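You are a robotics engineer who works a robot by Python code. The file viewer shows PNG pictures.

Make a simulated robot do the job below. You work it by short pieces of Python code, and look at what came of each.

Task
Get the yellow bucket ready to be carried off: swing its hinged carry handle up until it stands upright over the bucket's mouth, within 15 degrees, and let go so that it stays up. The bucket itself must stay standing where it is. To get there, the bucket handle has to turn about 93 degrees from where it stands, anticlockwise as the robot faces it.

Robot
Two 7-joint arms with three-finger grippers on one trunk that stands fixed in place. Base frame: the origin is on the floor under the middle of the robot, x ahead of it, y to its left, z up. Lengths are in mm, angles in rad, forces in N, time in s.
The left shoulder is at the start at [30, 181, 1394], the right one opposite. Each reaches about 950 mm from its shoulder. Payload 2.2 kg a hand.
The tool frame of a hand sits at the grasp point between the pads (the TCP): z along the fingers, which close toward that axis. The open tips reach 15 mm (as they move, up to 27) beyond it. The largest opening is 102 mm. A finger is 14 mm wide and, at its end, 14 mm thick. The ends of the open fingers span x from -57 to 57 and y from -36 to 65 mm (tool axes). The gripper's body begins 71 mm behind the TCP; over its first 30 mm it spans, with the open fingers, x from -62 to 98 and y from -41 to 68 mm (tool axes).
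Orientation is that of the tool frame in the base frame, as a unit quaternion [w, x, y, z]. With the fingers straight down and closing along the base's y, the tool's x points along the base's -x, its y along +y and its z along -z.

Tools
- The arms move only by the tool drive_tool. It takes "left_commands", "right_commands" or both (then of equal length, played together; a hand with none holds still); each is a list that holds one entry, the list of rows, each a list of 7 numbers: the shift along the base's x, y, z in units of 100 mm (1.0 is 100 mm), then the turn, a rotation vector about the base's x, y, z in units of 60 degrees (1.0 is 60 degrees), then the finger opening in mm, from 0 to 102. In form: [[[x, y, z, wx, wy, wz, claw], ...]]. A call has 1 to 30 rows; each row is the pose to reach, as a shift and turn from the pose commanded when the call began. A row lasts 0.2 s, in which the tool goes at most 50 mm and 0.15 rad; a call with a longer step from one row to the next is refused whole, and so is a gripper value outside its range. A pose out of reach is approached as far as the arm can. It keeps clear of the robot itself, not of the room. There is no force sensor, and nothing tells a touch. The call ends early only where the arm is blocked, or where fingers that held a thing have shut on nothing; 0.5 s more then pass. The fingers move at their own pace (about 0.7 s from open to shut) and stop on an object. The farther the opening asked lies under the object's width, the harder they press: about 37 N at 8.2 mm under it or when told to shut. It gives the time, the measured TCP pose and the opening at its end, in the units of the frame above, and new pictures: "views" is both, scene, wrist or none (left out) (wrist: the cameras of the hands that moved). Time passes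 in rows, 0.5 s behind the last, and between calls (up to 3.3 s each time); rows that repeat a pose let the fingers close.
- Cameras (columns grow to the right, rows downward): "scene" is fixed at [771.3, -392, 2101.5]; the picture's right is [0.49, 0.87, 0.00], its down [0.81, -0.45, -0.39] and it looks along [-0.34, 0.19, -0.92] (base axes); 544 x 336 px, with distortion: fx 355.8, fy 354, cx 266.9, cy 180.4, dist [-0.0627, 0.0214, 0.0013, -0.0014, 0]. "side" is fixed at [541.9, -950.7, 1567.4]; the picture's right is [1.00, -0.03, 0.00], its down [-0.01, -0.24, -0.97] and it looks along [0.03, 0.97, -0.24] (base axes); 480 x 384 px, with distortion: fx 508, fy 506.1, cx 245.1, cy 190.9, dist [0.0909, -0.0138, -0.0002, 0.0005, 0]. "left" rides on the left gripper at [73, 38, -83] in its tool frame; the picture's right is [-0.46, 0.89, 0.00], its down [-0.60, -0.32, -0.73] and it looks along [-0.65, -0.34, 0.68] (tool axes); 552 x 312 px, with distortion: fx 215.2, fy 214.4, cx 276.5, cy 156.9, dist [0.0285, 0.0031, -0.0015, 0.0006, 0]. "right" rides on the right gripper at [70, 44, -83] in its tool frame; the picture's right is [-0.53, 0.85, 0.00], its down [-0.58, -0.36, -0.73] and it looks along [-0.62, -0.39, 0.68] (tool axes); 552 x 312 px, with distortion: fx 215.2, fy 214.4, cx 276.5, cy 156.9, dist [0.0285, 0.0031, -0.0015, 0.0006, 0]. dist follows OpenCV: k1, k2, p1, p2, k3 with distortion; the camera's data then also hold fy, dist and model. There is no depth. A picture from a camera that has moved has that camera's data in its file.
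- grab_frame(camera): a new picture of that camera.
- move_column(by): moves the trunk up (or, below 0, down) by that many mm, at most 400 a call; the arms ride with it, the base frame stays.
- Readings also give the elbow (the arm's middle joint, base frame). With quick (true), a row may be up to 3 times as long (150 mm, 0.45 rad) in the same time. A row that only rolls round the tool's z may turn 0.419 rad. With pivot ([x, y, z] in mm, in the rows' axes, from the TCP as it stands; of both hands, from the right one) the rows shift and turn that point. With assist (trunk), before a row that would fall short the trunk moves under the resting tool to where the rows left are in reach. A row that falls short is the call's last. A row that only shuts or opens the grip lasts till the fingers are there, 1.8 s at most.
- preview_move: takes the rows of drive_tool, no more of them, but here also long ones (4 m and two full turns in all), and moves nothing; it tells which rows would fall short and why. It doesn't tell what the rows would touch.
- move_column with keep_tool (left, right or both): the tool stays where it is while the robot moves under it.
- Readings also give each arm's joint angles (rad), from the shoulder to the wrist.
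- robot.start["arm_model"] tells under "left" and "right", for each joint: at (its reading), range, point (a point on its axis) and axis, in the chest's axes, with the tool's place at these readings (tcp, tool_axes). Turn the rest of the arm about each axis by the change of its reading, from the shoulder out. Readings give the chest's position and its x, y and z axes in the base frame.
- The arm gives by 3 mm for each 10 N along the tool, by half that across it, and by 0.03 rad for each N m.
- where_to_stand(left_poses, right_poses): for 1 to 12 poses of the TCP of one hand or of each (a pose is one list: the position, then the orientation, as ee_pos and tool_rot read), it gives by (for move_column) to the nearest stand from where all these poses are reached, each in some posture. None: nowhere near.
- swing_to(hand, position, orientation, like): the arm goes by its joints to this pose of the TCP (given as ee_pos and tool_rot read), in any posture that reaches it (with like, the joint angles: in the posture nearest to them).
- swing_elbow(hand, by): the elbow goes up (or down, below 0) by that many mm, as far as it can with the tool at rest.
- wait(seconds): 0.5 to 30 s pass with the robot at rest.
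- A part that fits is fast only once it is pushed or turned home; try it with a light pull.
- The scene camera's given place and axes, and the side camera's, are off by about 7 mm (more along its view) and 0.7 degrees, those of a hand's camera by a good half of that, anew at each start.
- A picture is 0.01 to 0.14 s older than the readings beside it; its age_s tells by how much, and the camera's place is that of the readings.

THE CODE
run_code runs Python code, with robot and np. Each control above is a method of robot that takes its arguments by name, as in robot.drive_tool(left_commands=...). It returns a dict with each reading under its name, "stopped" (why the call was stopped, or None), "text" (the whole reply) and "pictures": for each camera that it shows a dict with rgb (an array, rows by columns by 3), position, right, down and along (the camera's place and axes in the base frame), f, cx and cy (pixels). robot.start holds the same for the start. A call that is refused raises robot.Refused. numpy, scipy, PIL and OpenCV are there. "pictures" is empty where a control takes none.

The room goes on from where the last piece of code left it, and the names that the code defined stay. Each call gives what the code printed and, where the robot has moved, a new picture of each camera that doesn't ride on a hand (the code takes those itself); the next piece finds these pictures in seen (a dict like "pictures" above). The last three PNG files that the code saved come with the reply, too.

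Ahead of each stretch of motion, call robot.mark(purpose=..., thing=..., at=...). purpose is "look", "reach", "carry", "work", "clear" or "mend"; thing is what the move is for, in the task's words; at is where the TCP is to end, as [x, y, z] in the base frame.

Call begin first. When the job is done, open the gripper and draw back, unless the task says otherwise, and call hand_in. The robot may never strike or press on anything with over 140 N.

Request:
begin()

```text
The code runs in /workdir/runs/start0.
time_s: 0.0
left_ee_pos: [489.1, 72.2, 1536.5]
left_tool_rot: [-0.001, 0.0, 1.0, 0.001]
left_finger_gap: 99.9
left_joint angles: [-0.464, 0.401, -0.108, 1.464, -0.312, 1.546, 0.497]
left_elbow: [176.8, 228.0, 1741.2]
right_ee_pos: [395.3, -412.6, 1541.6]
right_tool_rot: [0.0, 0.0, 1.0, 0.001]
right_finger_gap: 99.7
right_joint angles: [0.236, -0.148, 0.258, 1.375, -0.339, 1.569, -0.25]
right_elbow: [60.8, -316.5, 1737.1]
trunk travel left (down, up): [-478.0, 62.0]
chest position: [4.9, -1.1, 1392.1]
chest axes: [[1.0, 0.0, -0.0024], [0.0, 1.0, 0.0009], [0.0024, -0.0009, 1.0]]
at 0 s; pictures: scene, side
```

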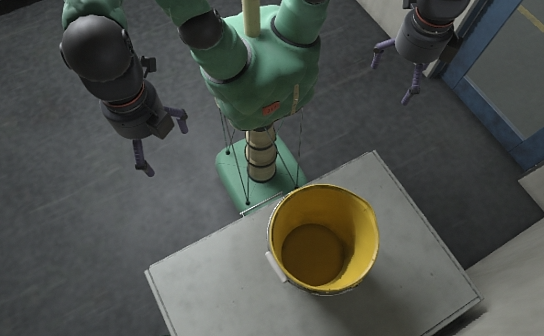

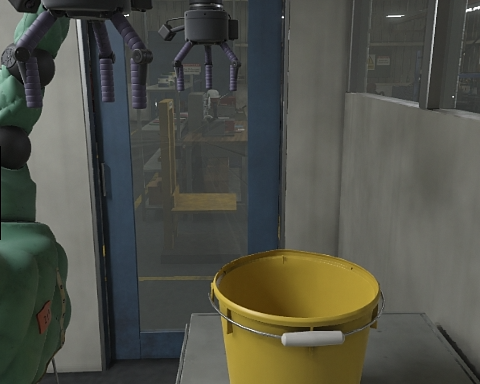

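```python
from PIL import Image
import cv2
print(robot.start.keys())
print(robot.start['text'])
print(robot.start['arm_model'])
P={}
for c in ['scene','side','left','right']:
    r=robot.grab_frame(camera=c)
    P[c]=r['pictures'][c]
    print(c,{k:v for k,v in P[c].items() if k!='rgb'})
def crop(p,box,s,name):
    im=Image.fromarray(np.asarray(p['rgb']).astype(np.uint8)).crop(box)
    im=im.resize((im.width*s,im.height*s),Image.BICUBIC); im.save(name)
crop(P['scene'],(240,160,400,320),6,'a.png')
crop(P['side'],(190,230,410,384),5,'b.png')
Image.fromarray(np.vstack([P['left']['rgb'],P['right']['rgb']])).resize((1104,1248),Image.BICUBIC).save('c.png')
```

```text
dict_keys(['stopped', 'text', 'time_s', 'left_ee_pos', 'left_tool_rot', 'left_finger_gap', 'left_joint angles', 'left_elbow', 'right_ee_pos', 'right_tool_rot', 'right_finger_gap', 'right_joint angles', 'right_elbow', 'trunk travel left (down, up)', 'chest position', 'chest axes', 'pictures', 'arm_model'])
time_s: 0.0
left_ee_pos: [489.1, 72.2, 1536.5]
left_tool_rot: [-0.001, 0.0, 1.0, 0.001]
left_finger_gap: 99.9
left_joint angles: [-0.464, 0.401, -0.108, 1.464, -0.312, 1.546, 0.497]
left_elbow: [176.8, 228.0, 1741.2]
right_ee_pos: [395.3, -412.6, 1541.6]
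right_tool_rot: [0.0, 0.0, 1.0, 0.001]
right_finger_gap: 99.7
right_joint angles: [0.236, -0.148, 0.258, 1.375, -0.339, 1.569, -0.25]
right_elbow: [60.8, -316.5, 1737.1]
trunk travel left (down, up): [-478.0, 62.0]
chest position: [4.9, -1.1, 1392.1]
chest axes: [[1.0, 0.0, -0.0024], [0.0, 1.0, 0.0009], [0.0024, -0.0009, 1.0]]
{'left': {'at': [-0.46496, 0.40125, -0.10873, 1.46433, -0.31224, 1.54689, 0.49777], 'range': [[-2.25147, 2.25147], [-1.46608, 2.05949], [-0.45379, 1.65806], [0.03491, 2.56563], [-2.86234, 2.86234], [-2.00713, 2.00713], [-3.00197, 3.00197]], 'point': [[27.0, 125.0, -156.1], [26.7, 182.6, 1.2], [91.6, 211.0, 174.5], [172.0, 230.8, 346.7], [275.3, 187.9, 380.6], [481.8, 75.7, 375.9], [482.0, 75.6, 305.9]], 'axis': [[-0.0022, 0.3438, 0.9391], [0.4491, 0.8394, -0.3062], [0.4491, 0.8394, -0.3062], [0.4491, 0.8394, -0.3062], [-0.8785, 0.4774, 0.0202], [0.4775, 0.8786, 0.001], [-0.0038, 0.0009, 1.0]], 'slides': [False, False, False, False, False, False, False], 'tcp': [482.6, 75.5, 147.4], 'tool_axes': [[-1.0, 0.0, -0.0038], [0.0, 1.0, -0.0009], [0.0038, -0.0009, -1.0]]}, 'right': {'at': [0.23492, -0.14783, 0.25744, 1.37602, -0.33929, 1.56975, -0.24941], 'range': [[-2.25147, 2.25147], [-1.46608, 2.05949], [-0.45379, 1.65806], [0.03491, 2.56563], [-2.86234, 2.86234], [-2.00713, 2.00713], [-3.00197, 3.00197]], 'point': [[27.0, -122.6, -155.8], [26.7, -179.9, 1.6], [-0.6, -237.2, 177.7], [55.7, -312.2, 344.1], [159.7, -351.8, 380.3], [387.4, -409.8, 381.0], [387.7, -409.9, 311.0]], 'axis': [[0.0022, 0.342, -0.9397], [0.232, 0.9139, 0.3332], [0.232, 0.9139, 0.3332], [0.232, 0.9139, 0.3332], [0.969, -0.247, 0.0029], [0.247, 0.969, 0.0003], [0.0039, -0.0007, -1.0]], 'slides': [False, False, False, False, False, False, False], 'tcp': [388.3, -410.0, 152.5], 'tool_axes':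 [[-1.0, 0.0002, -0.0039], [0.0002, 1.0, -0.0007], [0.0039, -0.0007, -1.0]]}}
scene {'position': array([ 771.3, -392. , 2101.5]), 'right': array([0.4859, 0.874 , 0.    ]), 'down': array([ 0.8059, -0.4481, -0.387 ]), 'along': array([-0.3383,  0.1881, -0.9221]), 'f': 355.8, 'cx': 266.9, 'cy': 180.4, 'fy': 354.0, 'dist': array([-0.0627,  0.0214,  0.0013, -0.0014,  0.    ]), 'model': 'radial', 'age_s': 0.09}
side {'position': array([ 541.9, -950.7, 1567.4]), 'right': array([ 0.9994, -0.0334,  0.    ]), 'down': array([-0.008 , -0.2398, -0.9708]), 'along': array([ 0.0324,  0.9703, -0.2399]), 'f': 508.0, 'cx': 245.1, 'cy': 190.9, 'fy': 506.1, 'dist': array([ 0.0909, -0.0138, -0.0002,  0.0005,  0.    ]), 'model': 'radial', 'age_s': 0.08}
left {'position': array([ 418.5,  110.6, 1621.6]), 'right': array([4.655e-01, 8.851e-01, 4.000e-04]), 'down': array([ 0.6042, -0.3181,  0.7305]), 'along': array([ 0.6467, -0.3398, -0.6828]), 'f': 215.2, 'cx': 276.5, 'cy': 156.9, 'fy': 214.4, 'dist': array([ 0.0285,  0.0031, -0.0015,  0.0006,  0.    ]), 'model': 'radial', 'age_s': 0.045}
right {'position': array([ 327.6, -369.9, 1624.2]), 'right': array([ 5.330e-01,  8.461e-01, -6.000e-04]), 'down': array([ 0.578 , -0.3636,  0.7305]), 'along': array([ 0.6178, -0.3897, -0.6829]), 'f': 215.2, 'cx': 276.5, 'cy': 156.9, 'fy': 214.4, 'dist': array([ 0.0285,  0.0031, -0.0015,  0.0006,  0.    ]), 'model': 'radial', 'age_s': 0.028}
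at 0 s; pictures: a.png, b.png, c.png
```

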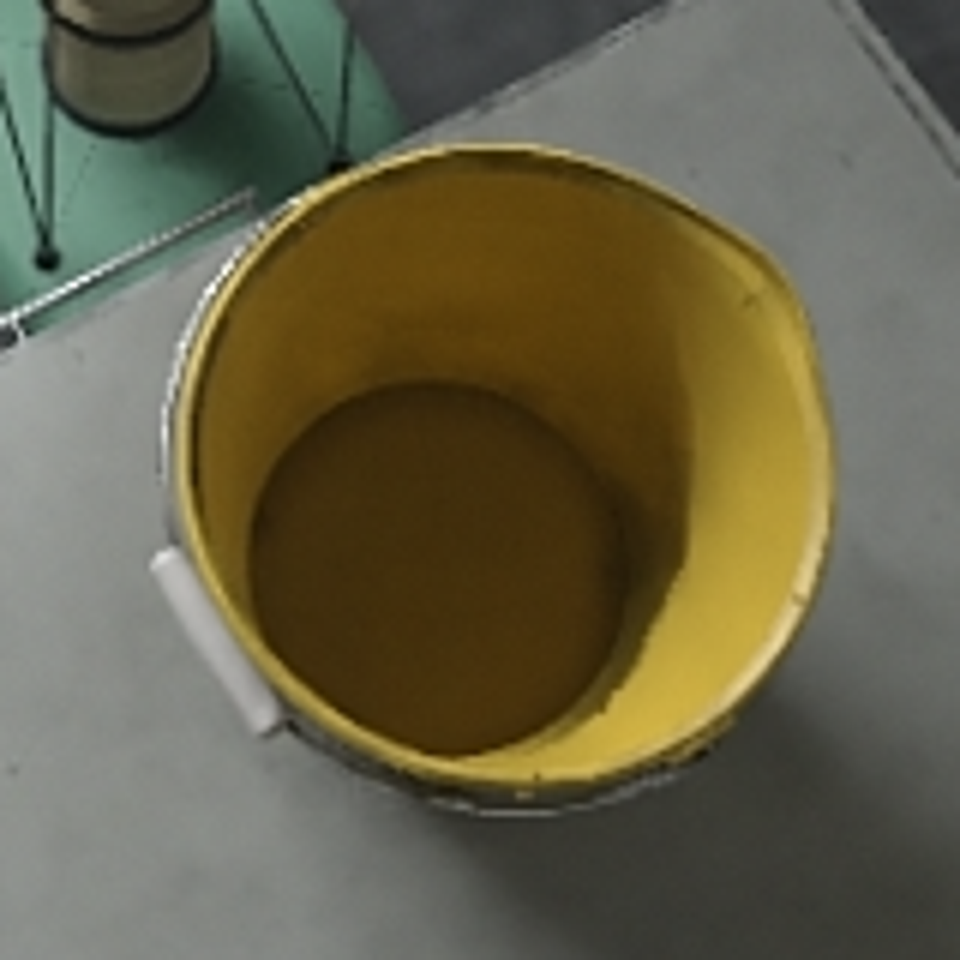

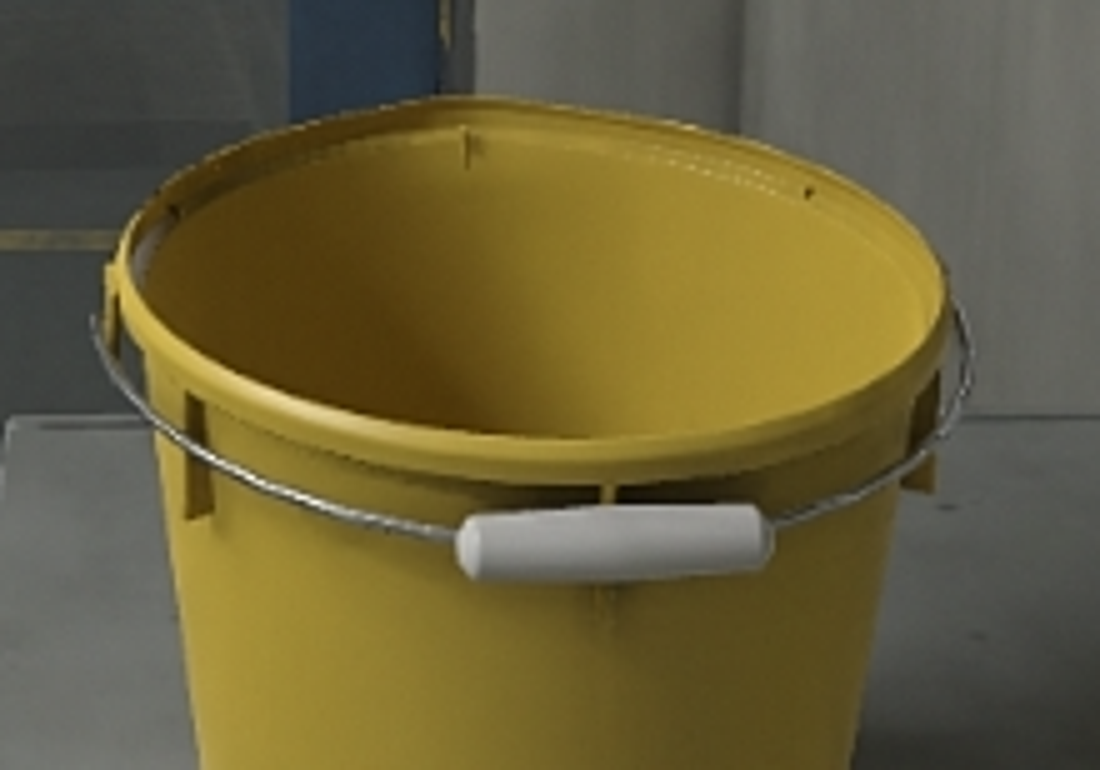

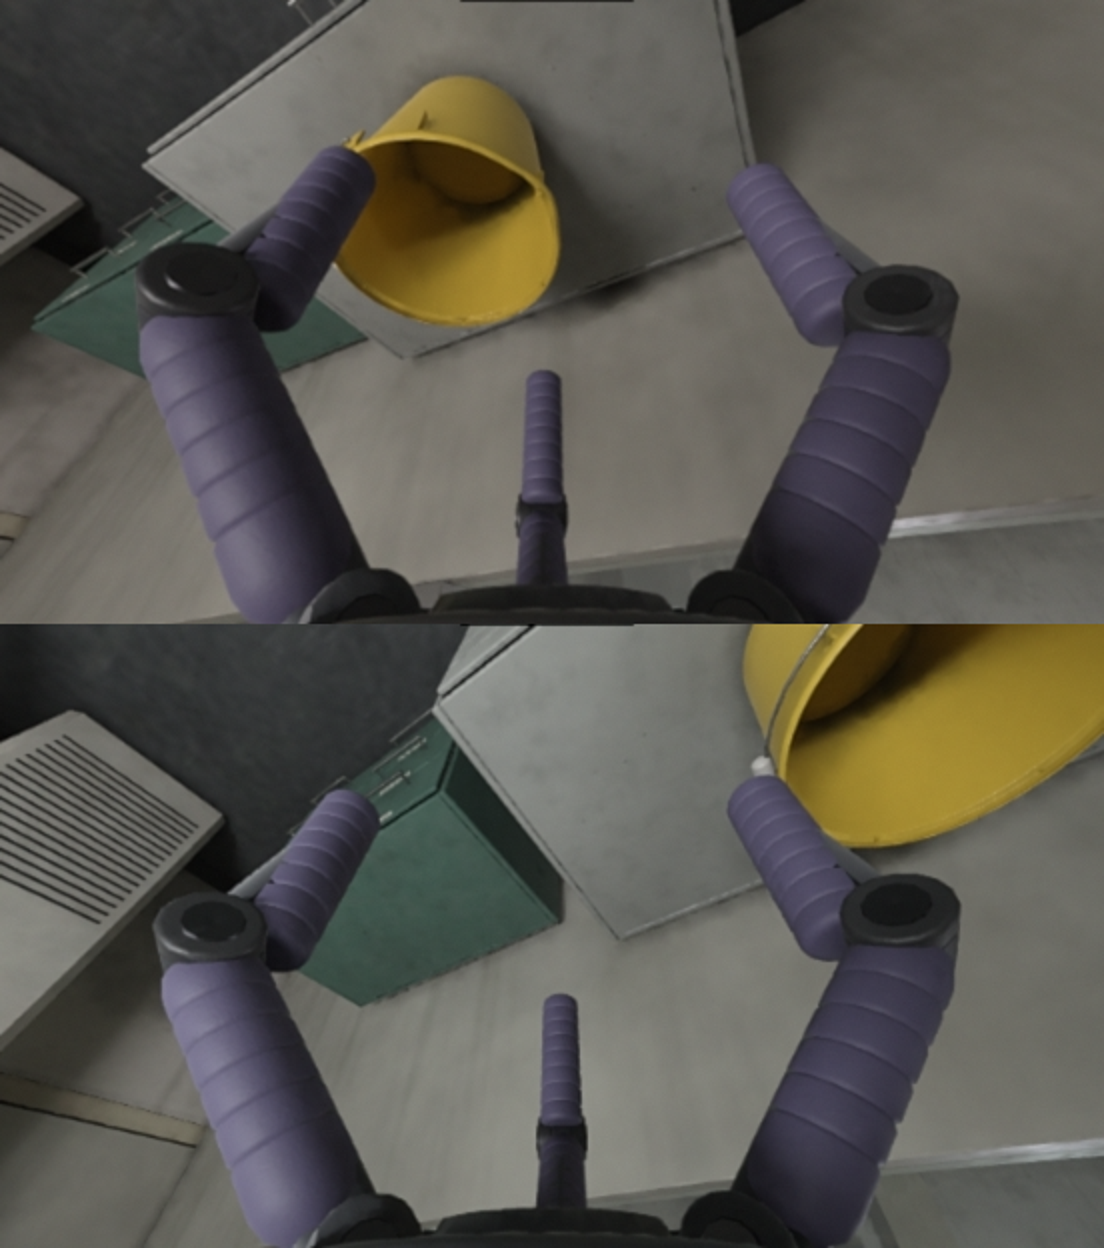

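```python
def K(p): return np.array([[p['f'],0,p['cx']],[0,p['fy'],p['cy']],[0,0,1]])
def ray(p,uv):
    n=cv2.undistortPoints(np.array([[uv]],float),K(p),np.array(p['dist']))[0,0]
    d=n[0]*p['right']+n[1]*p['down']+p['along']; return np.array(p['position']),d/np.linalg.norm(d)
def proj(p,X):
    X=np.atleast_2d(X)-p['position']
    C=np.stack([X@p['right'],X@p['down'],X@p['along']],1)
    return cv2.projectPoints(C,np.zeros(3),np.zeros(3),K(p),np.array(p['dist']))[0][:,0]
def tri(obs):
    A=np.zeros((3,3));b=np.zeros(3)
    for p,uv in obs:
        o,d=ray(p,uv);M=np.eye(3)-np.outer(d,d);A+=M;b+=M@o
    X=np.linalg.solve(A,b)
    return X,[np.round(proj(p,X)[0]-uv,1) for p,uv in obs]
def atz(p,uv,z):
    o,d=ray(p,uv);return o+d*(z-o[2])/d[2]
sc=lambda x,y:(240+(x+.5)/6-.5,160+(y+.5)/6-.5)
sd=lambda x,y:(190+(x+.5)/5-.5,230+(y+.5)/5-.5)
lf=lambda x,y:((x+.5)/2-.5,(y+.5)/2-.5)
rt=lambda x,y:((x+.5)/2-.5,(y-624+.5)/2-.5)
print('grip near',tri([(P['scene'],sc(163,556)),(P['side'],sd(464,547))]))
print('grip near',tri([(P['scene'],sc(163,556)),(P['side'],sd(464,547)),(P['right'],rt(762,763))]))
print('grip far',tri([(P['scene'],sc(272,728)),(P['side'],sd(770,535))]))
print('hinge near',tri([(P['scene'],sc(305,190)),(P['side'],sd(95,316))]))
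print('hinge near',tri([(P['scene'],sc(305,190)),(P['side'],sd(95,316)),(P['left'],lf(347,140))]))
print('hinge far',tri([(P['scene'],sc(705,755)),(P['side'],sd(948,295))]))
# average several frames
AV={}
for c in ['scene','side','left','right']:
    ims=[robot.grab_frame(camera=c)['pictures'][c]['rgb'].astype(float) for i in range(6)]
    AV[c]=dict(P[c]);AV[c]['rgb']=np.mean(ims,0)
crop(AV['left'],(150,25,300,175),6,'a.png')
crop(AV['right'],(340,0,552,130),5,'b.png')
crop(AV['scene'],(255,175,390,305),8,'c.png')
```

```text
grip near (array([ 614.29790521, -304.58339983, 1192.60477039]), [array([0.2, 0.6]), array([-1.1, -0.3])])
grip near (array([ 613.55700358, -301.10652827, 1189.67048755]), [array([ 1.2, -0.1]), array([-1.9,  0.3]), array([-1.3,  1.4])])
grip far (array([ 700.18841902, -300.5404261 , 1193.20467564]), [array([0.2, 1.1]), array([-1.9, -0.5])])
hinge near (array([ 503.90821823, -168.90626468, 1201.2706354 ]), [array([0.5, 1.3]), array([-2.2, -0.7])])
hinge near (array([ 501.5881536 , -165.80865048, 1197.39622506]), [array([1. , 0.6]), array([-3.4,  0.6]), array([0.7, 1.8])])
hinge far (array([ 796.15589674, -149.90775381, 1195.50568997]), [array([0.1, 0.4]), array([-0.7, -0.2])])
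at 0 s; pictures: a.png, b.png, c.png
```

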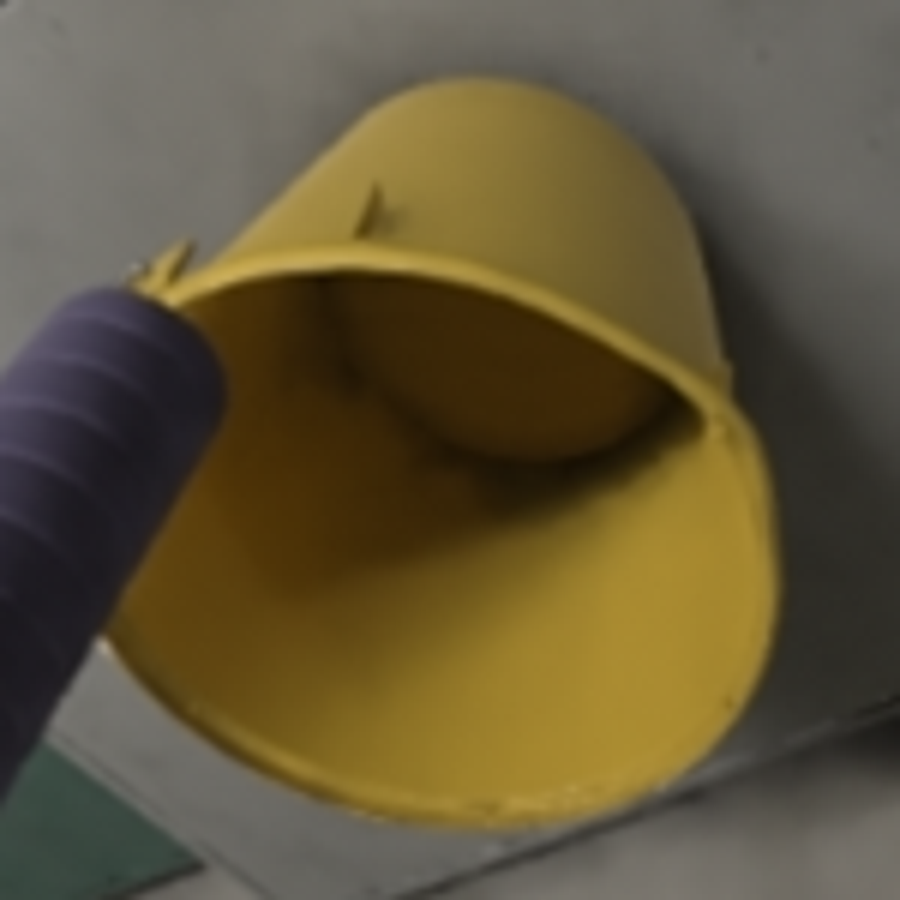

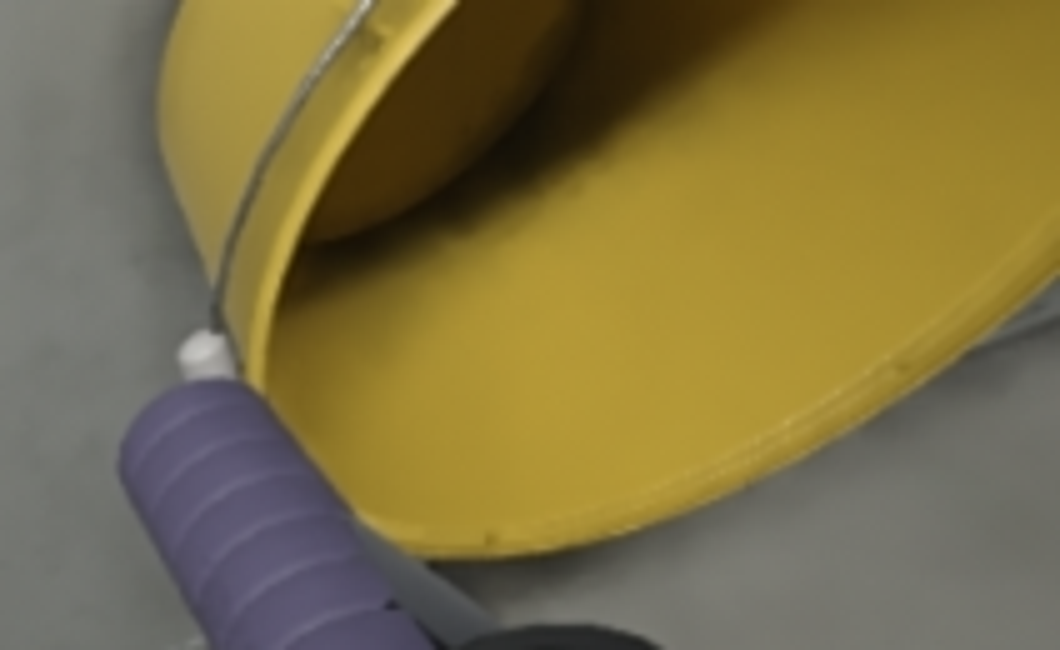

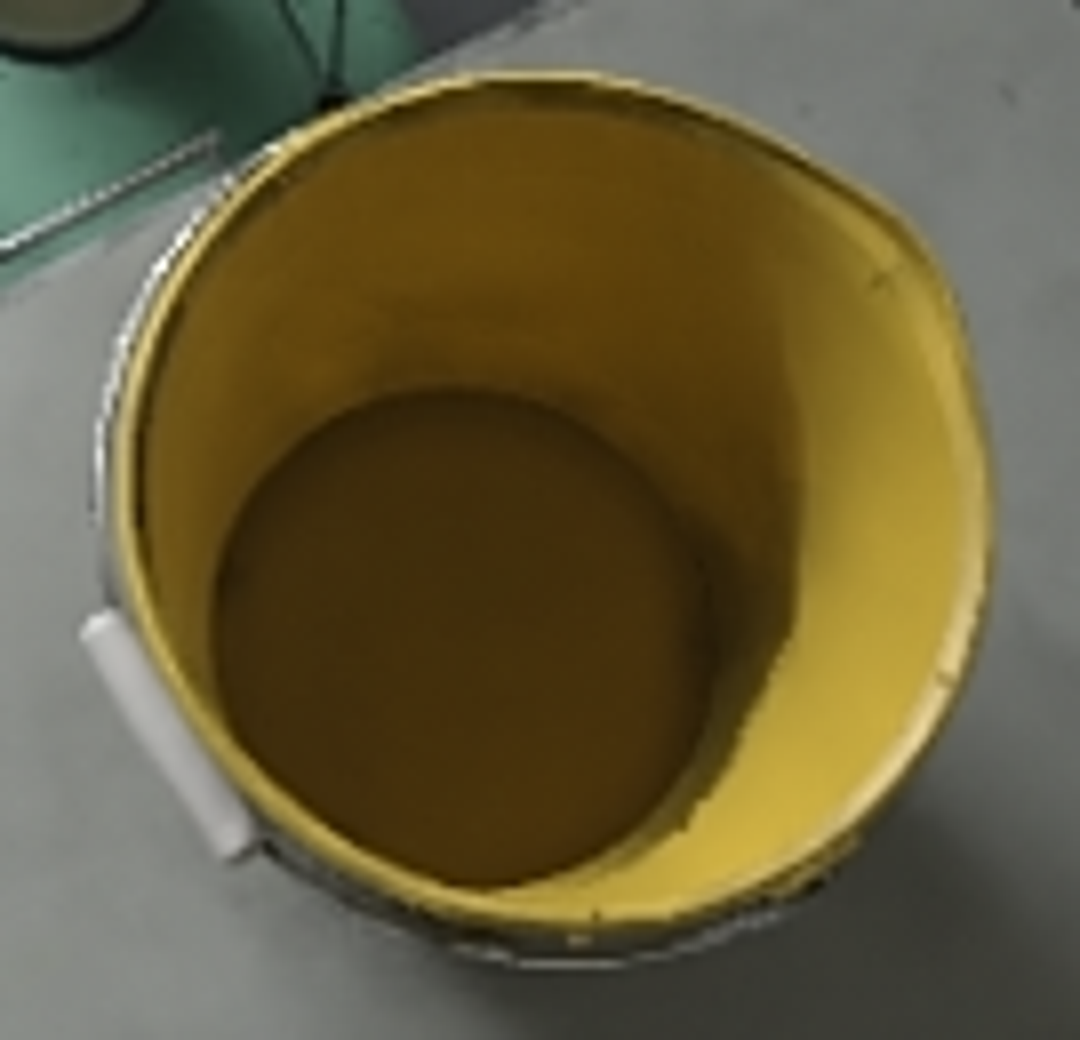

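```python
crop(AV['side'],(0,0,260,130),5,'a.png')
def cropg(p,box,s,name,g=0.6):
    a=np.clip(np.asarray(p['rgb'],float)/255,0,1)**g*255
    im=Image.fromarray(a.astype(np.uint8)).crop(box)
    im=im.resize((im.width*s,im.height*s),Image.BICUBIC); im.save(name)
cropg(AV['side'],(200,260,300,360),10,'b.png',0.7)
cropg(AV['side'],(295,260,395,360),10,'c.png',0.7)
from scipy.spatial.transform import Rotation as Rot
R0=Rot.from_quat([0,1,0,0])
def q(R): x=R.as_quat(); return [float(x[3]),float(x[0]),float(x[1]),float(x[2])]
for yaw in [3,-10,-20]:
  for tilt in [-10,0,10,20,30,45]:
    R=Rot.from_euler('z',yaw,degrees=True)*Rot.from_euler('x',90-tilt,degrees=True)*R0
    p=np.array([657,-302,1191.])-R.apply([0,5,18])
    r=robot.where_to_stand(right_poses=[list(map(float,p))+q(R)])
    print(yaw,tilt,r['text'])
```

```text
3 -10 by: None
3 0 by: None
3 10 by: None
3 20 by: None
3 30 by: None
3 45 by: None
-10 -10 by: -200.0
-10 0 by: -200.0
-10 10 by: -200.0
-10 20 by: -100.0
-10 30 by: 0.0
-10 45 by: 0.0
-20 -10 by: -200.0
-20 0 by: -200.0
-20 10 by: -100.0
-20 20 by: -100.0
-20 30 by: 0.0
-20 45 by: 0.0
at 0 s; pictures: scene, side, a.png, b.png, c.png
```

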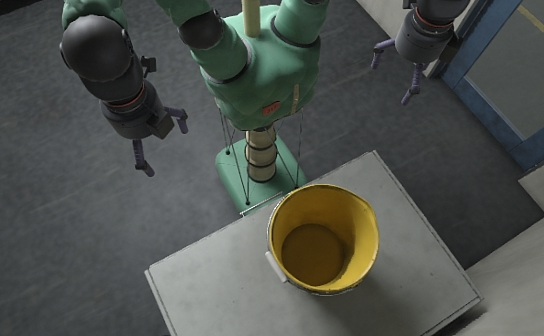

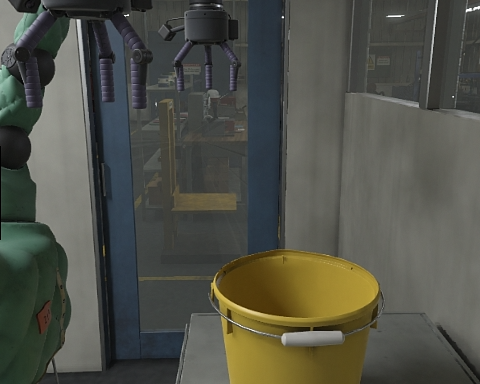

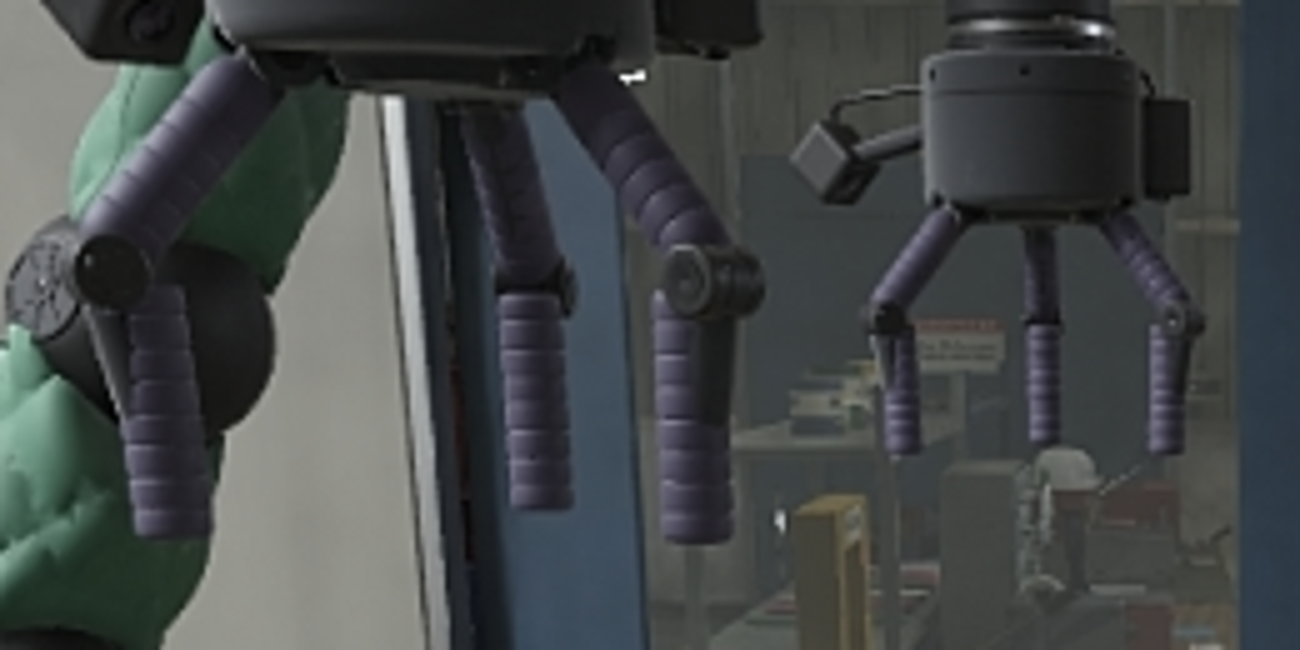

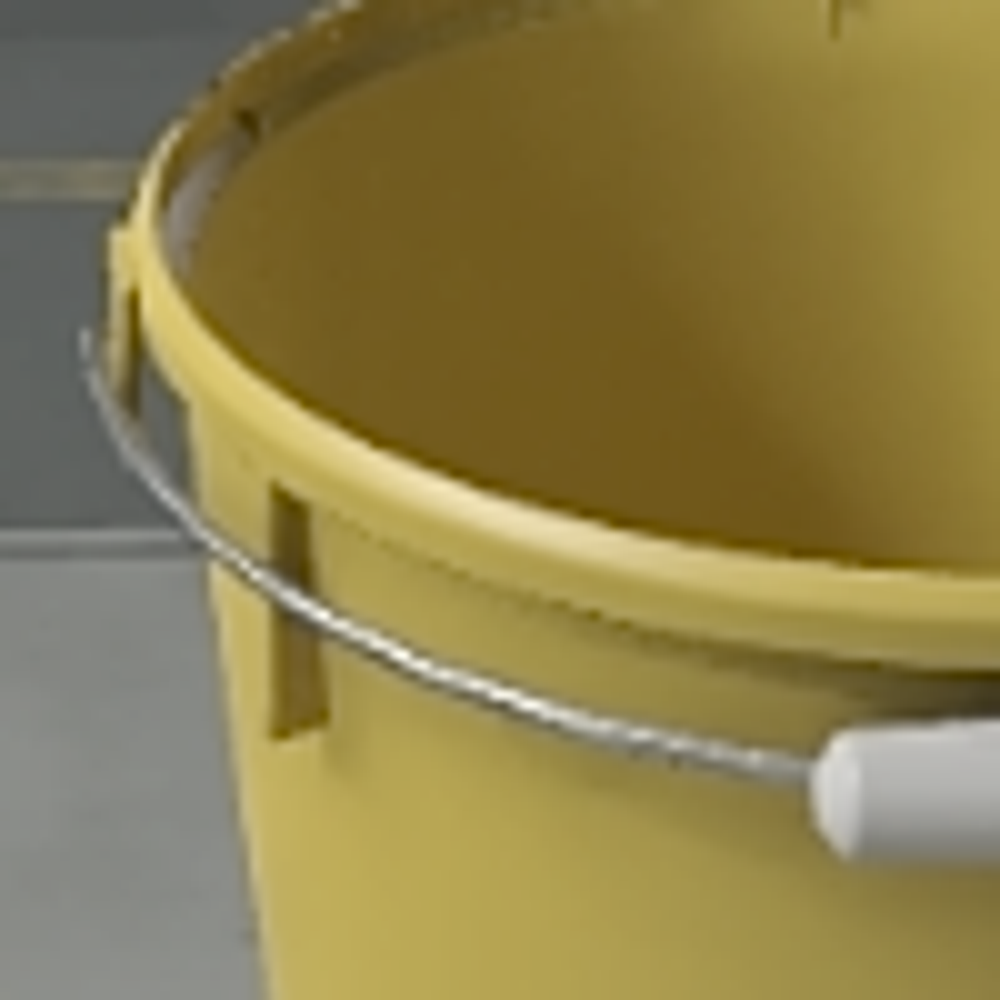

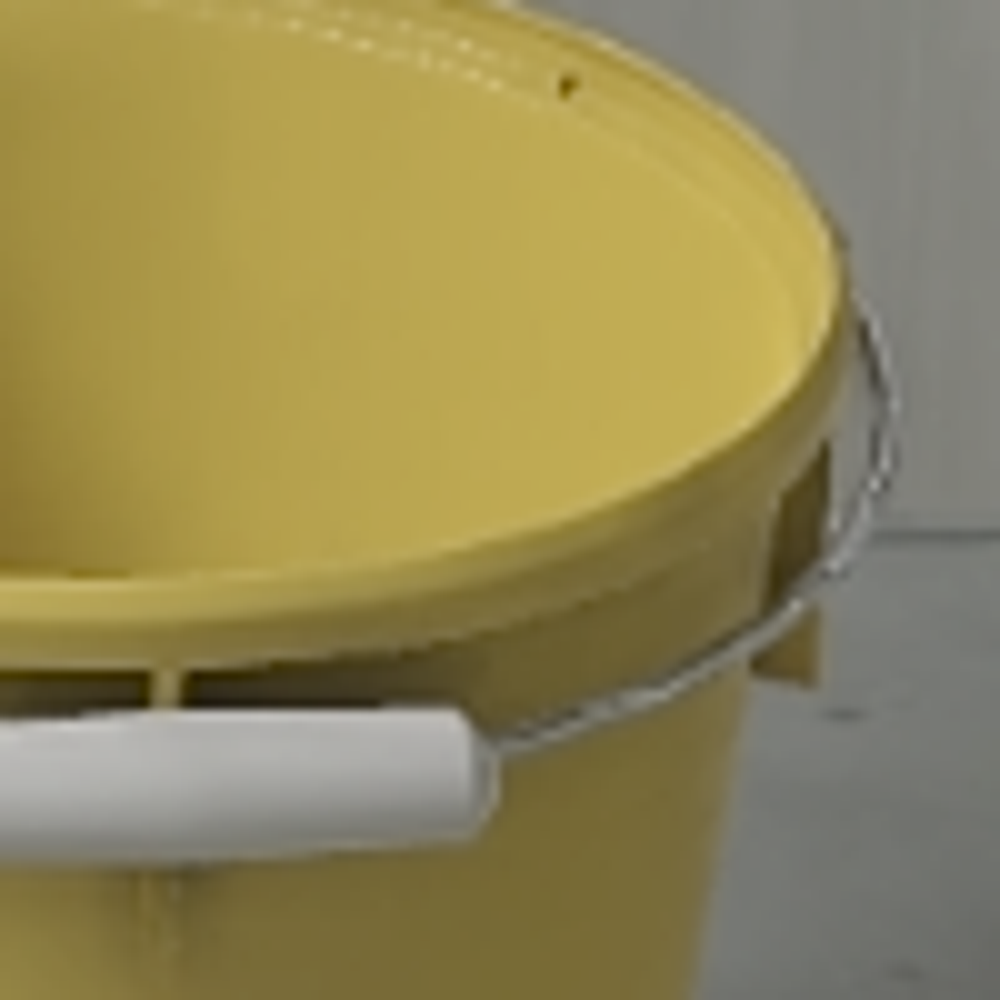

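```python
cropg(AV['scene'],(110,90,210,190),9,'a.png',0.6)
cropg(AV['scene'],(355,20,455,120),9,'b.png',0.6)
def tips(r,h,ext=15.6):
    qq=r[h+'_tool_rot'];R=Rot.from_quat([*qq[1:],qq[0]]);rr=r[h+'_finger_gap']/2+7
    return np.array([np.array(r[h+'_ee_pos'])+R.apply([rr*np.cos(a),rr*np.sin(a),ext]) for a in np.radians([90,210,330])])
for h in ['left','right']:
    T=tips(robot.start,h);print(h,T)
    print('side x5',(proj(P['side'],T)+.5)*5-.5)
    o=(110,90) if h=='right' else (355,20)
    print('scene x9',(proj(P['scene'],T)-o+.5)*9-.5)
    print('own x2',(proj(P[h],T)+.5)*2-.5)
cropg(AV['scene'],(130,130,500,336),4,'c.png',0.8)
```

```text
left [[ 489.06891396  129.18108604 1521.01396217]
 [ 538.38879122   43.75635553 1520.74447242]
 [ 439.74869501   43.75615825 1520.94175261]]
side x5 [[1013.13419668  443.24921064]
 [1131.62463016  453.83950285]
 [ 872.43308859  452.96078282]]
scene x9 [[582.46168761 434.9802698 ]
 [424.87880626 734.12017829]
 [162.13179827 423.5947759 ]]
own x2 [[752.05377849 166.55834307]
 [544.86178477 365.06791431]
 [349.54678684 151.52308242]]
right [[ 395.3        -355.71891373 1526.11373109]
 [ 444.53354421 -440.99374318 1525.94318126]
 [ 346.06645579 -440.99374318 1525.94318126]]
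side x5 [[494.97730734 511.50320286]
 [644.3899193  543.79590463]
 [123.56412425 540.57397882]]
scene x9 [[691.31034687 356.73978892]
 [399.78528752 724.53959977]
 [225.61578092 353.20243883]]
own x2 [[756.61917787 155.76636213]
 [559.25615068 369.89720585]
 [347.86290174 170.29716508]]
at 0 s; pictures: a.png, b.png, c.png
```

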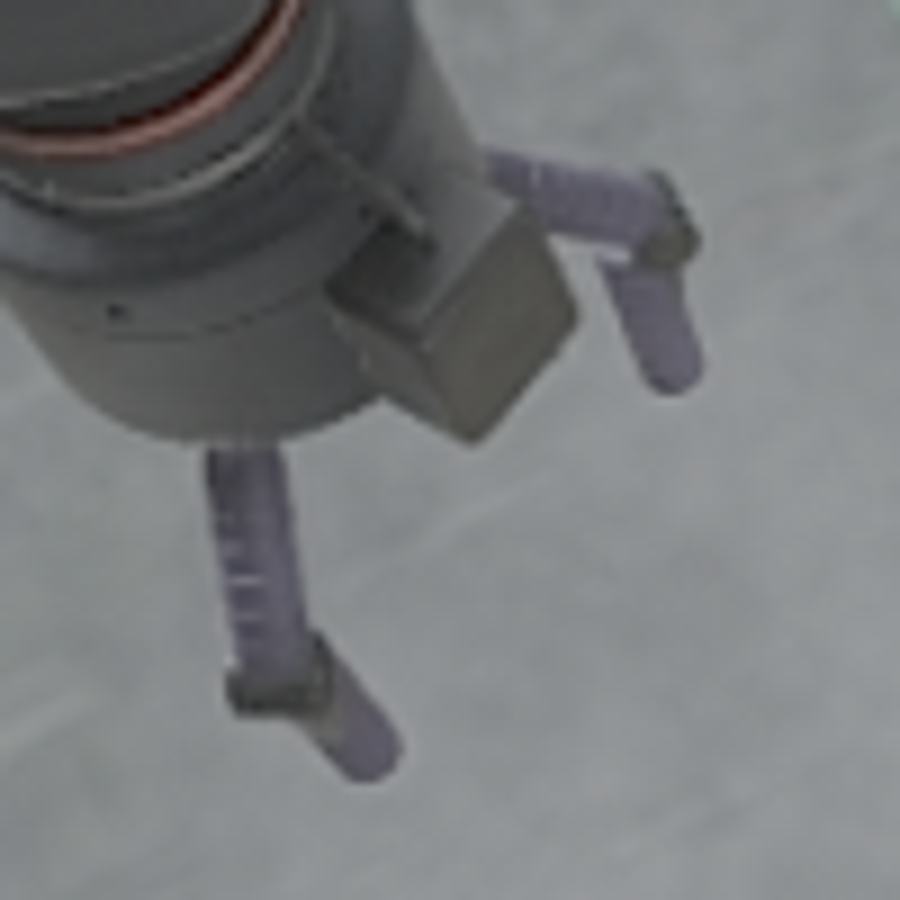

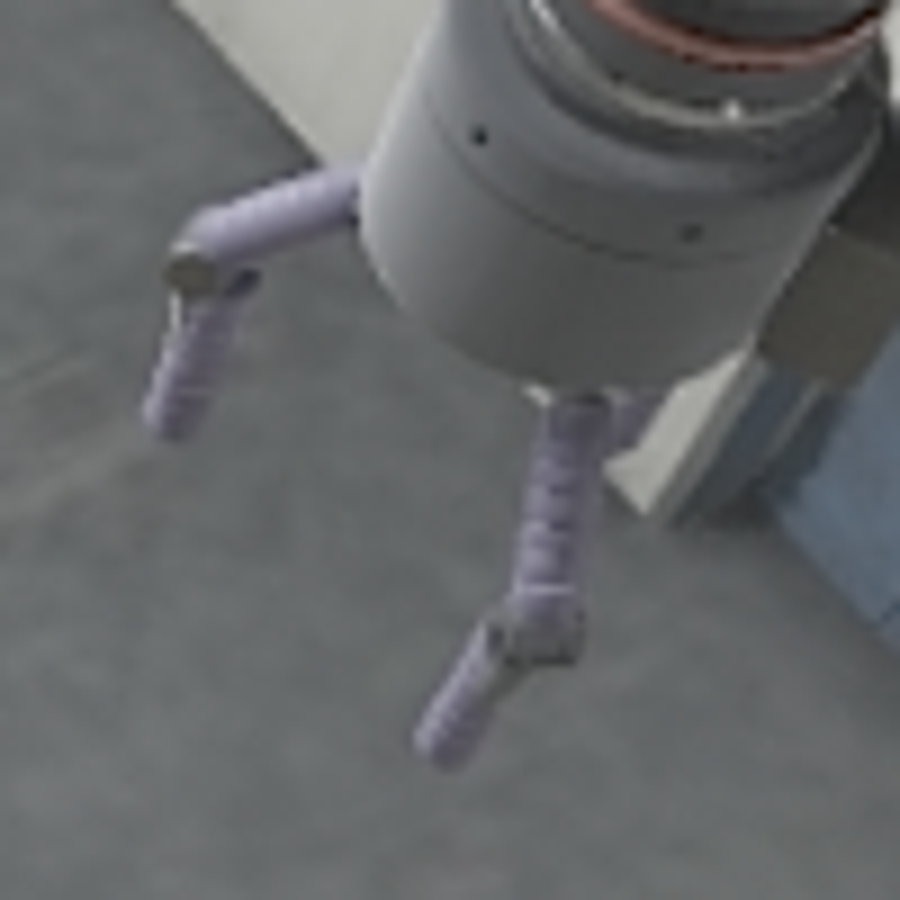

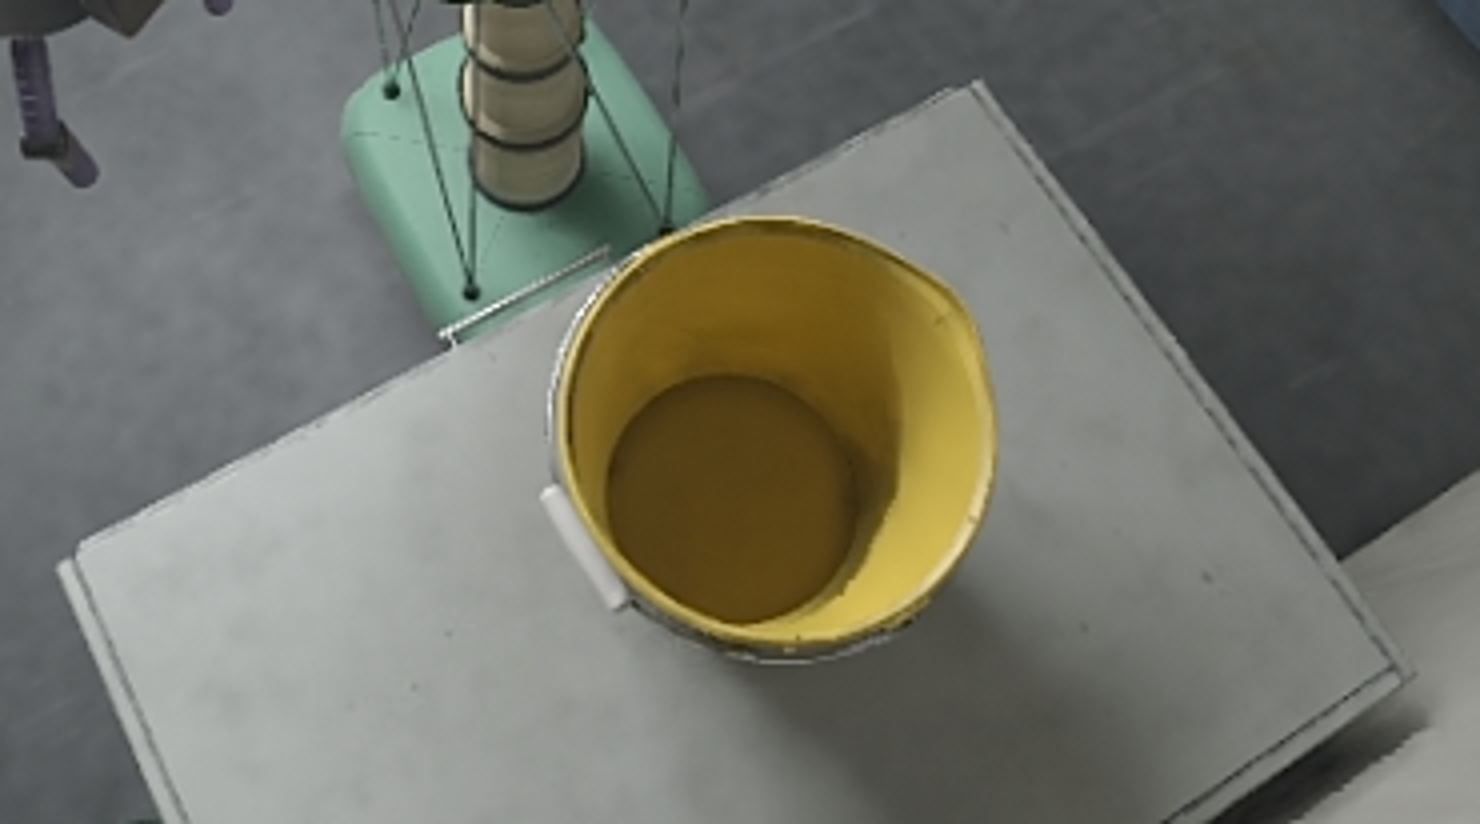

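```python
from scipy.optimize import least_squares
def cv(o,s): return lambda x,y:np.array([o[0]+(x+.5)/s-.5,o[1]+(y+.5)/s-.5])
s5=cv((0,0),5);sr=cv((110,90),9);sl=cv((355,20),9);s4=cv((130,130),4);s8=cv((255,175),8)
dA=cv((200,260),10);dB=cv((295,260),10);l6=cv((150,25),6);r5=cv((340,0),5)
TL=tips(robot.start,'left');TR=tips(robot.start,'right')
known=[('side',TR[0],s5(541,508)),('side',TR[1],s5(698,541)),('side',TR[2],s5(172,537)),
('side',TL[0],s5(1044,443)),('side',TL[1],s5(1167,453)),('side',TL[2],s5(903,452)),
('scene',TR[0],sr(671,364)),('scene',TR[1],sr(368,750)),('scene',TL[1],sl(440,745)),('scene',TL[2],sl(168,416))]
ties={'nr':[('scene',s4(57,567)),('left',lf(143,165)),('right',rt(433,708))],
'fr':[('left',lf(408,358)),('right',rt(620,938))],
'nl':[('scene',s4(980,80)),('side',sd(8,417))],
'fl':[('scene',s4(1417,677)),('side',(425,313))],
'gn':[('scene',s8(98,620)),('side',dA(832,793)),('right',r5(203,353))],
'gf':[('scene',s8(243,850)),('side',dB(480,772))],
'hn':[('side',dA(85,330)),('left',l6(135,268))],
'spoutrib':[('scene',s8(888,278)),('side',sd(465,130))],
'rib2':[('scene',s8(945,680)),('side',sd(810,190)),('right',r5(902,367))],
}
# centre line of the rim top
rimobs={'scene':[s8(*p) for p in [(540,76),(400,95),(280,160),(170,300),(125,470),(140,580),(200,720),(290,830),(400,890),(985,520),(960,680),(700,105)]],
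'side':[dA(*p) for p in [(145,230),(200,355),(300,430),(500,510),(700,555),(900,572)]]+[dB(*p) for p in [(200,578),(400,555),(600,495),(750,410),(835,290)]],
'right':[r5(*p) for p in [(440,8),(380,80),(325,160),(280,260),(260,350),(480,552),(700,500),(900,385)]],
'left':[l6(*p) for p in [(200,290),(330,260),(450,275),(200,735),(330,800),(500,820),(680,770)]]}
wireobs={'scene':[s8(*p) for p in [(270,150),(185,235),(125,350),(102,450),(490,952),(590,965),(720,935),(280,855)]],
'side':[dA(*p) for p in [(95,385),(130,450),(250,570),(380,648),(520,707),(680,748),(790,770)]]+[dB(*p) for p in [(520,748),(650,700),(800,605),(878,480),(890,400),(865,320)]],
'right':[r5(*p) for p in [(365,8),(320,68),(262,165),(228,255),(217,320)]]}
cams=['scene','side','left','right']
def adj(p,d):
    R=Rot.from_rotvec(np.radians(d[3:]));o=dict(p);o['position']=p['position']+d[:3]
    for k in ['right','down','along']:o[k]=R.apply(p[k])
    return o
tk=list(ties)
x0=np.concatenate([np.zeros(24)]+[tri([(P[c],np.array(u)) for c,u in ties[k]])[0] for k in tk]+[[649,-158,1220,132]])
def res(x,show=False):
    C={c:adj(P[c],x[6*i:6*i+6]) for i,c in enumerate(cams)};r=[]
    for i,c in enumerate(cams):
        s=1 if i<2 else .6
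        r+=list(x[6*i:6*i+3]/(5*s))+list(x[6*i+3:6*i+6]/(.5*s))
    for c,X,u in known:
        e=proj(C[c],X)[0]-u;r+=list(e/.7)
        if show:print(c,e.round(1))
    for j,k in enumerate(tk):
        X=x[24+3*j:27+3*j]
        for c,u in ties[k]:
            e=proj(C[c],X)[0]-u;r+=list(e/.7)
            if show:print(k,X.round(1),c,e.round(1))
    cx,cy,cz,rr=x[-4:]
    for c in rimobs:
        es=[]
        for u in rimobs[c]:
            X=atz(C[c],u,cz);v=X[:2]-[cx,cy];n=np.linalg.norm(v);t=np.array([-v[1],v[0],0])/n
            o,d=ray(C[c],u);m=np.cross(t,d);m/=np.linalg.norm(m)
            es.append((n-rr)*abs(m[:2]@v/n))
        r+=list(np.array(es)/2)
        if show:print(c,np.round(es,1))
    return np.array(r)
S=least_squares(res,x0,loss='soft_l1',diff_step=None,x_scale=1.0)
res(S.x,True);print(S.x[:24].reshape(4,6).round(2),S.x[-4:])
C={c:adj(P[c],S.x[6*i:6*i+6]) for i,c in enumerate(cams)}
```

```text
side [-0.2  0.1]
side [-0.9 -0.1]
side [ 0.6 -0.1]
side [-0.  -0.1]
side [-0.6  0. ]
side [0.3 0. ]
scene [-0.3  0.6]
scene [ 0.3 -0.4]
scene [-0.  -0.9]
scene [0.3 0.7]
nr [ 428.1 -643.8  951.3] scene [ 0.1 -0.3]
nr [ 428.1 -643.8  951.3] left [0.3 0.1]
nr [ 428.1 -643.8  951.3] right [-0.4  0.1]
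fr [1029.4 -631.1  941.8] left [-0.1 -0.5]
fr [1029.4 -631.1  941.8] right [0.1 0.4]
nl [430.3 250.6 948.1] scene [0.1 0.3]
nl [430.3 250.6 948.1] side [-0.2 -0.1]
fl [1029.2  244.8  946.3] scene [0.  0.2]
fl [1029.2  244.8  946.3] side [-0.2 -0. ]
gn [ 607.  -299.6 1190.7] scene [-0.1  0.5]
gn [ 607.  -299.6 1190.7] side [ 0.3 -0.4]
gn [ 607.  -299.6 1190.7] right [-0.4 -2. ]
gf [ 691.7 -295.4 1190.3] scene [0.1 0.7]
gf [ 691.7 -295.4 1190.3] side [-0.3 -0. ]
hn [ 495.6 -163.  1197.7] side [ 0. -0.]
hn [ 495.6 -163.  1197.7] left [-0. -0.]
spoutrib [ 635.4  -18.8 1206. ] scene [-0.2 -0.8]
spoutrib [ 635.4  -18.8 1206. ] side [0.5 0.1]
rib2 [ 754.7  -80.2 1206.2] scene [0.2 0. ]
rib2 [ 754.7  -80.2 1206.2] side [ 0.  -0.2]
rib2 [ 754.7  -80.2 1206.2] right [-0.2 -0.2]
scene [ 0.2  0.5 -0.4 -1.9 -0.3 -0.5  0.8  3.9  2.7  0.1  2.2  1.6]
side [-0.5  1.3  1.2  0.3 -0.2 -1.3 -0.9 -1.  -2.  -2.2  0.3]
right [-0.4  0.1  1.   0.8  0.8 -0.7 -0.2 -1.9]
left [-1.2 -0.3 -1.  -0.  -0.6 -3.   0.3]
[[-6.98e+00  3.74e+00 -1.18e+01  1.10e-01  1.00e-01 -1.90e-01]
 [-6.91e+00  1.19e+00 -9.70e-01  4.00e-02 -6.00e-02  3.10e-01]
 [-1.20e+00  3.50e-01 -1.00e-01  1.50e-01 -3.00e-02  7.00e-02]
 [-2.41e+00  5.50e-01  2.02e+00 -9.00e-02 -1.00e-02 -2.00e-02]] [ 640.32576157 -153.3870758  1215.78057273  135.53163301]
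at 0 s; pictures: none, as the robot has not moved
```

```python
H=np.array([641.,-154.,1197.7]);yaw=np.radians(3.2);RG=143.8
def frame(th):
    a=np.array([np.cos(yaw),np.sin(yaw),0]);h=np.array([np.sin(yaw),-np.cos(yaw),0]);z=np.array([0,0,1.]);th=np.radians(th)
    return a,h*np.cos(th)+z*np.sin(th),-h*np.sin(th)+z*np.cos(th)
def ext(g): return 27-(58-np.sqrt(58**2-((g-31)/2)**2))
def pose(th,pitch,psi,g,past,clear,s):
    # near lower finger lies under the grip at station s, its tip 'past' mm beyond the contact
    a,u,t=frame(th);G=H+RG*u+s*a
    _,u2,t2=frame(pitch);ps=np.radians(psi)
    z=-u2*np.cos(ps)+a*np.sin(ps);y=t2;x=np.cross(y,z);R=Rot.from_matrix(np.stack([x,y,z],1))
    tip=G-y*(10+7+clear)+z*past;r=g/2+7
    return tip-R.apply([r*.866,-r*.5,ext(g)]),R,g
cur=[np.array(robot.start['right_ee_pos']),R0]
def rows(path,base=None):
    p0,Rb=base or cur
    return [[list(map(float,np.r_[(p-p0)/100,(R*Rb.inv()).as_rotvec()/np.radians(60),g])) for p,R,g in path]]
for pitch,psi in [(20,15),(25,13),(25,16),(30,13),(30,16),(25,20)]:
    path=[pose(-3,pitch,psi,80,-45,4,-32),pose(-3,pitch,psi,80,6,4,-32),pose(20,pitch+15,psi,80,6,0,-32),pose(45,pitch+30,psi,33,20,0,-28),pose(90,80,psi,33,20,0,-28),pose(90,80,psi,70,-70,10,-40)]
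    print(pitch,psi,path[1][0].round(),robot.where_to_stand(right_poses=[list(map(float,p))+q(R) for p,R,g in path])['text'])
    print(robot.preview_move(right_commands=rows(path))['text'])
for c in wireobs:
    out=[]
    a,u,t=frame(-3)
    for uv in wireobs[c]:
        o,d=ray(C[c],uv);X=o+d*((H-o)@t)/(d@t);out.append([(X-H)@a,(X-H)@u,np.linalg.norm(X-H)])
    print(c,np.round(out))
```

```text
20 15 [ 654. -320. 1201.] by: None
every row is in reach
25 13 [ 654. -318. 1203.] by: None
every row is in reach
25 16 [ 653. -320. 1204.] by: 0.0
every row is in reach
30 13 [ 654. -317. 1205.] by: 0.0
every row is in reach
30 16 [ 653. -319. 1205.] by: 0.0
every row is in reach
25 20 [ 651. -322. 1205.] by: 0.0
every row is in reach
scene [[-145.   10.  145.]
 [-136.   50.  144.]
 [-113.   88.  143.]
 [ -89.  112.  143.]
 [ 107.   97.  145.]
 [ 127.   74.  147.]
 [ 141.   36.  145.]
 [  48.  135.  143.]]
side [[-144.   20.  146.]
 [-139.   41.  145.]
 [-122.   79.  145.]
 [-103.  102.  145.]
 [ -84.  119.  146.]
 [ -62.  131.  145.]
 [ -48.  138.  146.]
 [  50.  138.  147.]
 [  73.  127.  147.]
 [ 103.  103.  146.]
 [ 127.   68.  144.]
 [ 138.   43.  145.]
 [ 143.   16.  144.]]
right [[-126.   70.  144.]
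 [-116.   85.  144.]
 [ -96.  108.  145.]
 [ -71.  126.  144.]
 [ -48.  136.  144.]]
at 0 s; pictures: scene, side
```

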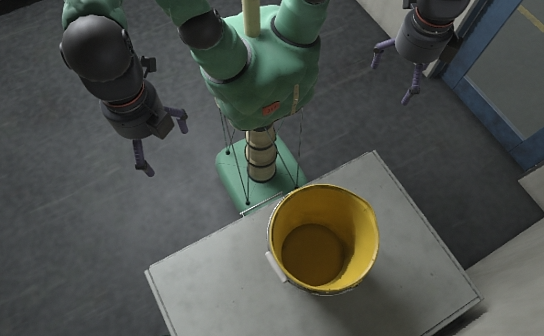

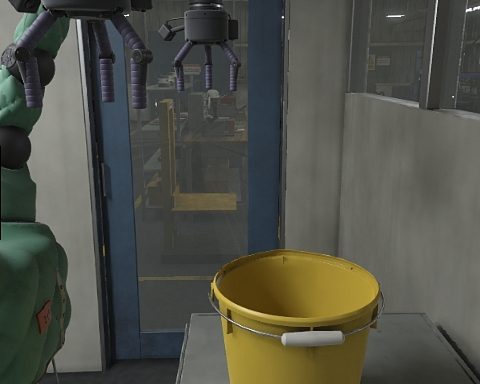

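```python
from scipy.spatial.transform import Slerp
def ease(s): return (1-np.cos(np.pi*s))/2
def line(A,B,n):
    sl_=Slerp([0,1],Rot.concatenate([A[1],B[1]]))
    return [(A[0]+(B[0]-A[0])*ease(i/n),sl_(ease(i/n)),A[2]+(B[2]-A[2])*ease(i/n)) for i in range(1,n+1)]
def go(path,views='wrist'):
    r=robot.drive_tool(right_commands=rows(path),views=views)
    cur[0],cur[1]=path[-1][0].copy(),path[-1][1]
    print(r['text']);print('wanted',cur[0].round(1),np.round(q(cur[1]),3));return r
PIT,PSI=27,17
pre=pose(-3,PIT,PSI,80,-35,5,-32)
path=line((cur[0],cur[1],100),pre,14)
path=[(p,R,max(80,100-4*(i+1))) for i,(p,R,g) in enumerate(path)]
pv=robot.preview_move(right_commands=rows(path))['text'];print(pv)
if 'every row is in reach' in pv:
    robot.mark(purpose='reach',thing='bucket handle',at=list(map(float,pre[0])))
    r1=go(path)
    cropg(r1['pictures']['right'],(0,0,552,312),3,'a.png',0.8)
    Q1={c:robot.grab_frame(camera=c)['pictures'][c] for c in cams}
    cropg(Q1['scene'],(200,180,340,310),8,'b.png',0.7)
    cropg(Q1['side'],(200,230,400,384),5,'c.png',0.7)
```

```text
every row is in reach
time_s: 4.1
left_ee_pos: [489.0, 72.4, 1536.8]
left_tool_rot: [-0.001, 0.0, 1.0, 0.001]
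left_finger_gap: 99.9
left_joint angles: [-0.466, 0.398, -0.108, 1.468, -0.312, 1.548, 0.497]
left_elbow: [177.2, 229.8, 1737.0]
right_ee_pos: [642.7, -354.4, 1223.7]
right_tool_rot: [0.111, 0.055, 0.846, 0.519]
right_finger_gap: 77.8
right_joint angles: [0.592, 0.867, 0.297, 0.798, 0.763, 1.452, -0.721]
right_elbow: [304.8, -409.1, 1483.7]
right joints allow a turn about the tool's z of: [3.665, -2.269]
trunk travel left (down, up): [-478.0, 62.0]
chest position: [4.8, -2.3, 1393.0]
chest axes: [[1.0, 0.0, -0.0033], [0.0, 1.0, 0.0013], [0.0033, -0.0013, 1.0]]
wanted [ 642.7 -356.  1221.5] [0.112 0.054 0.845 0.52 ]
at 4 s; pictures: scene, side, a.png, b.png, c.png
```

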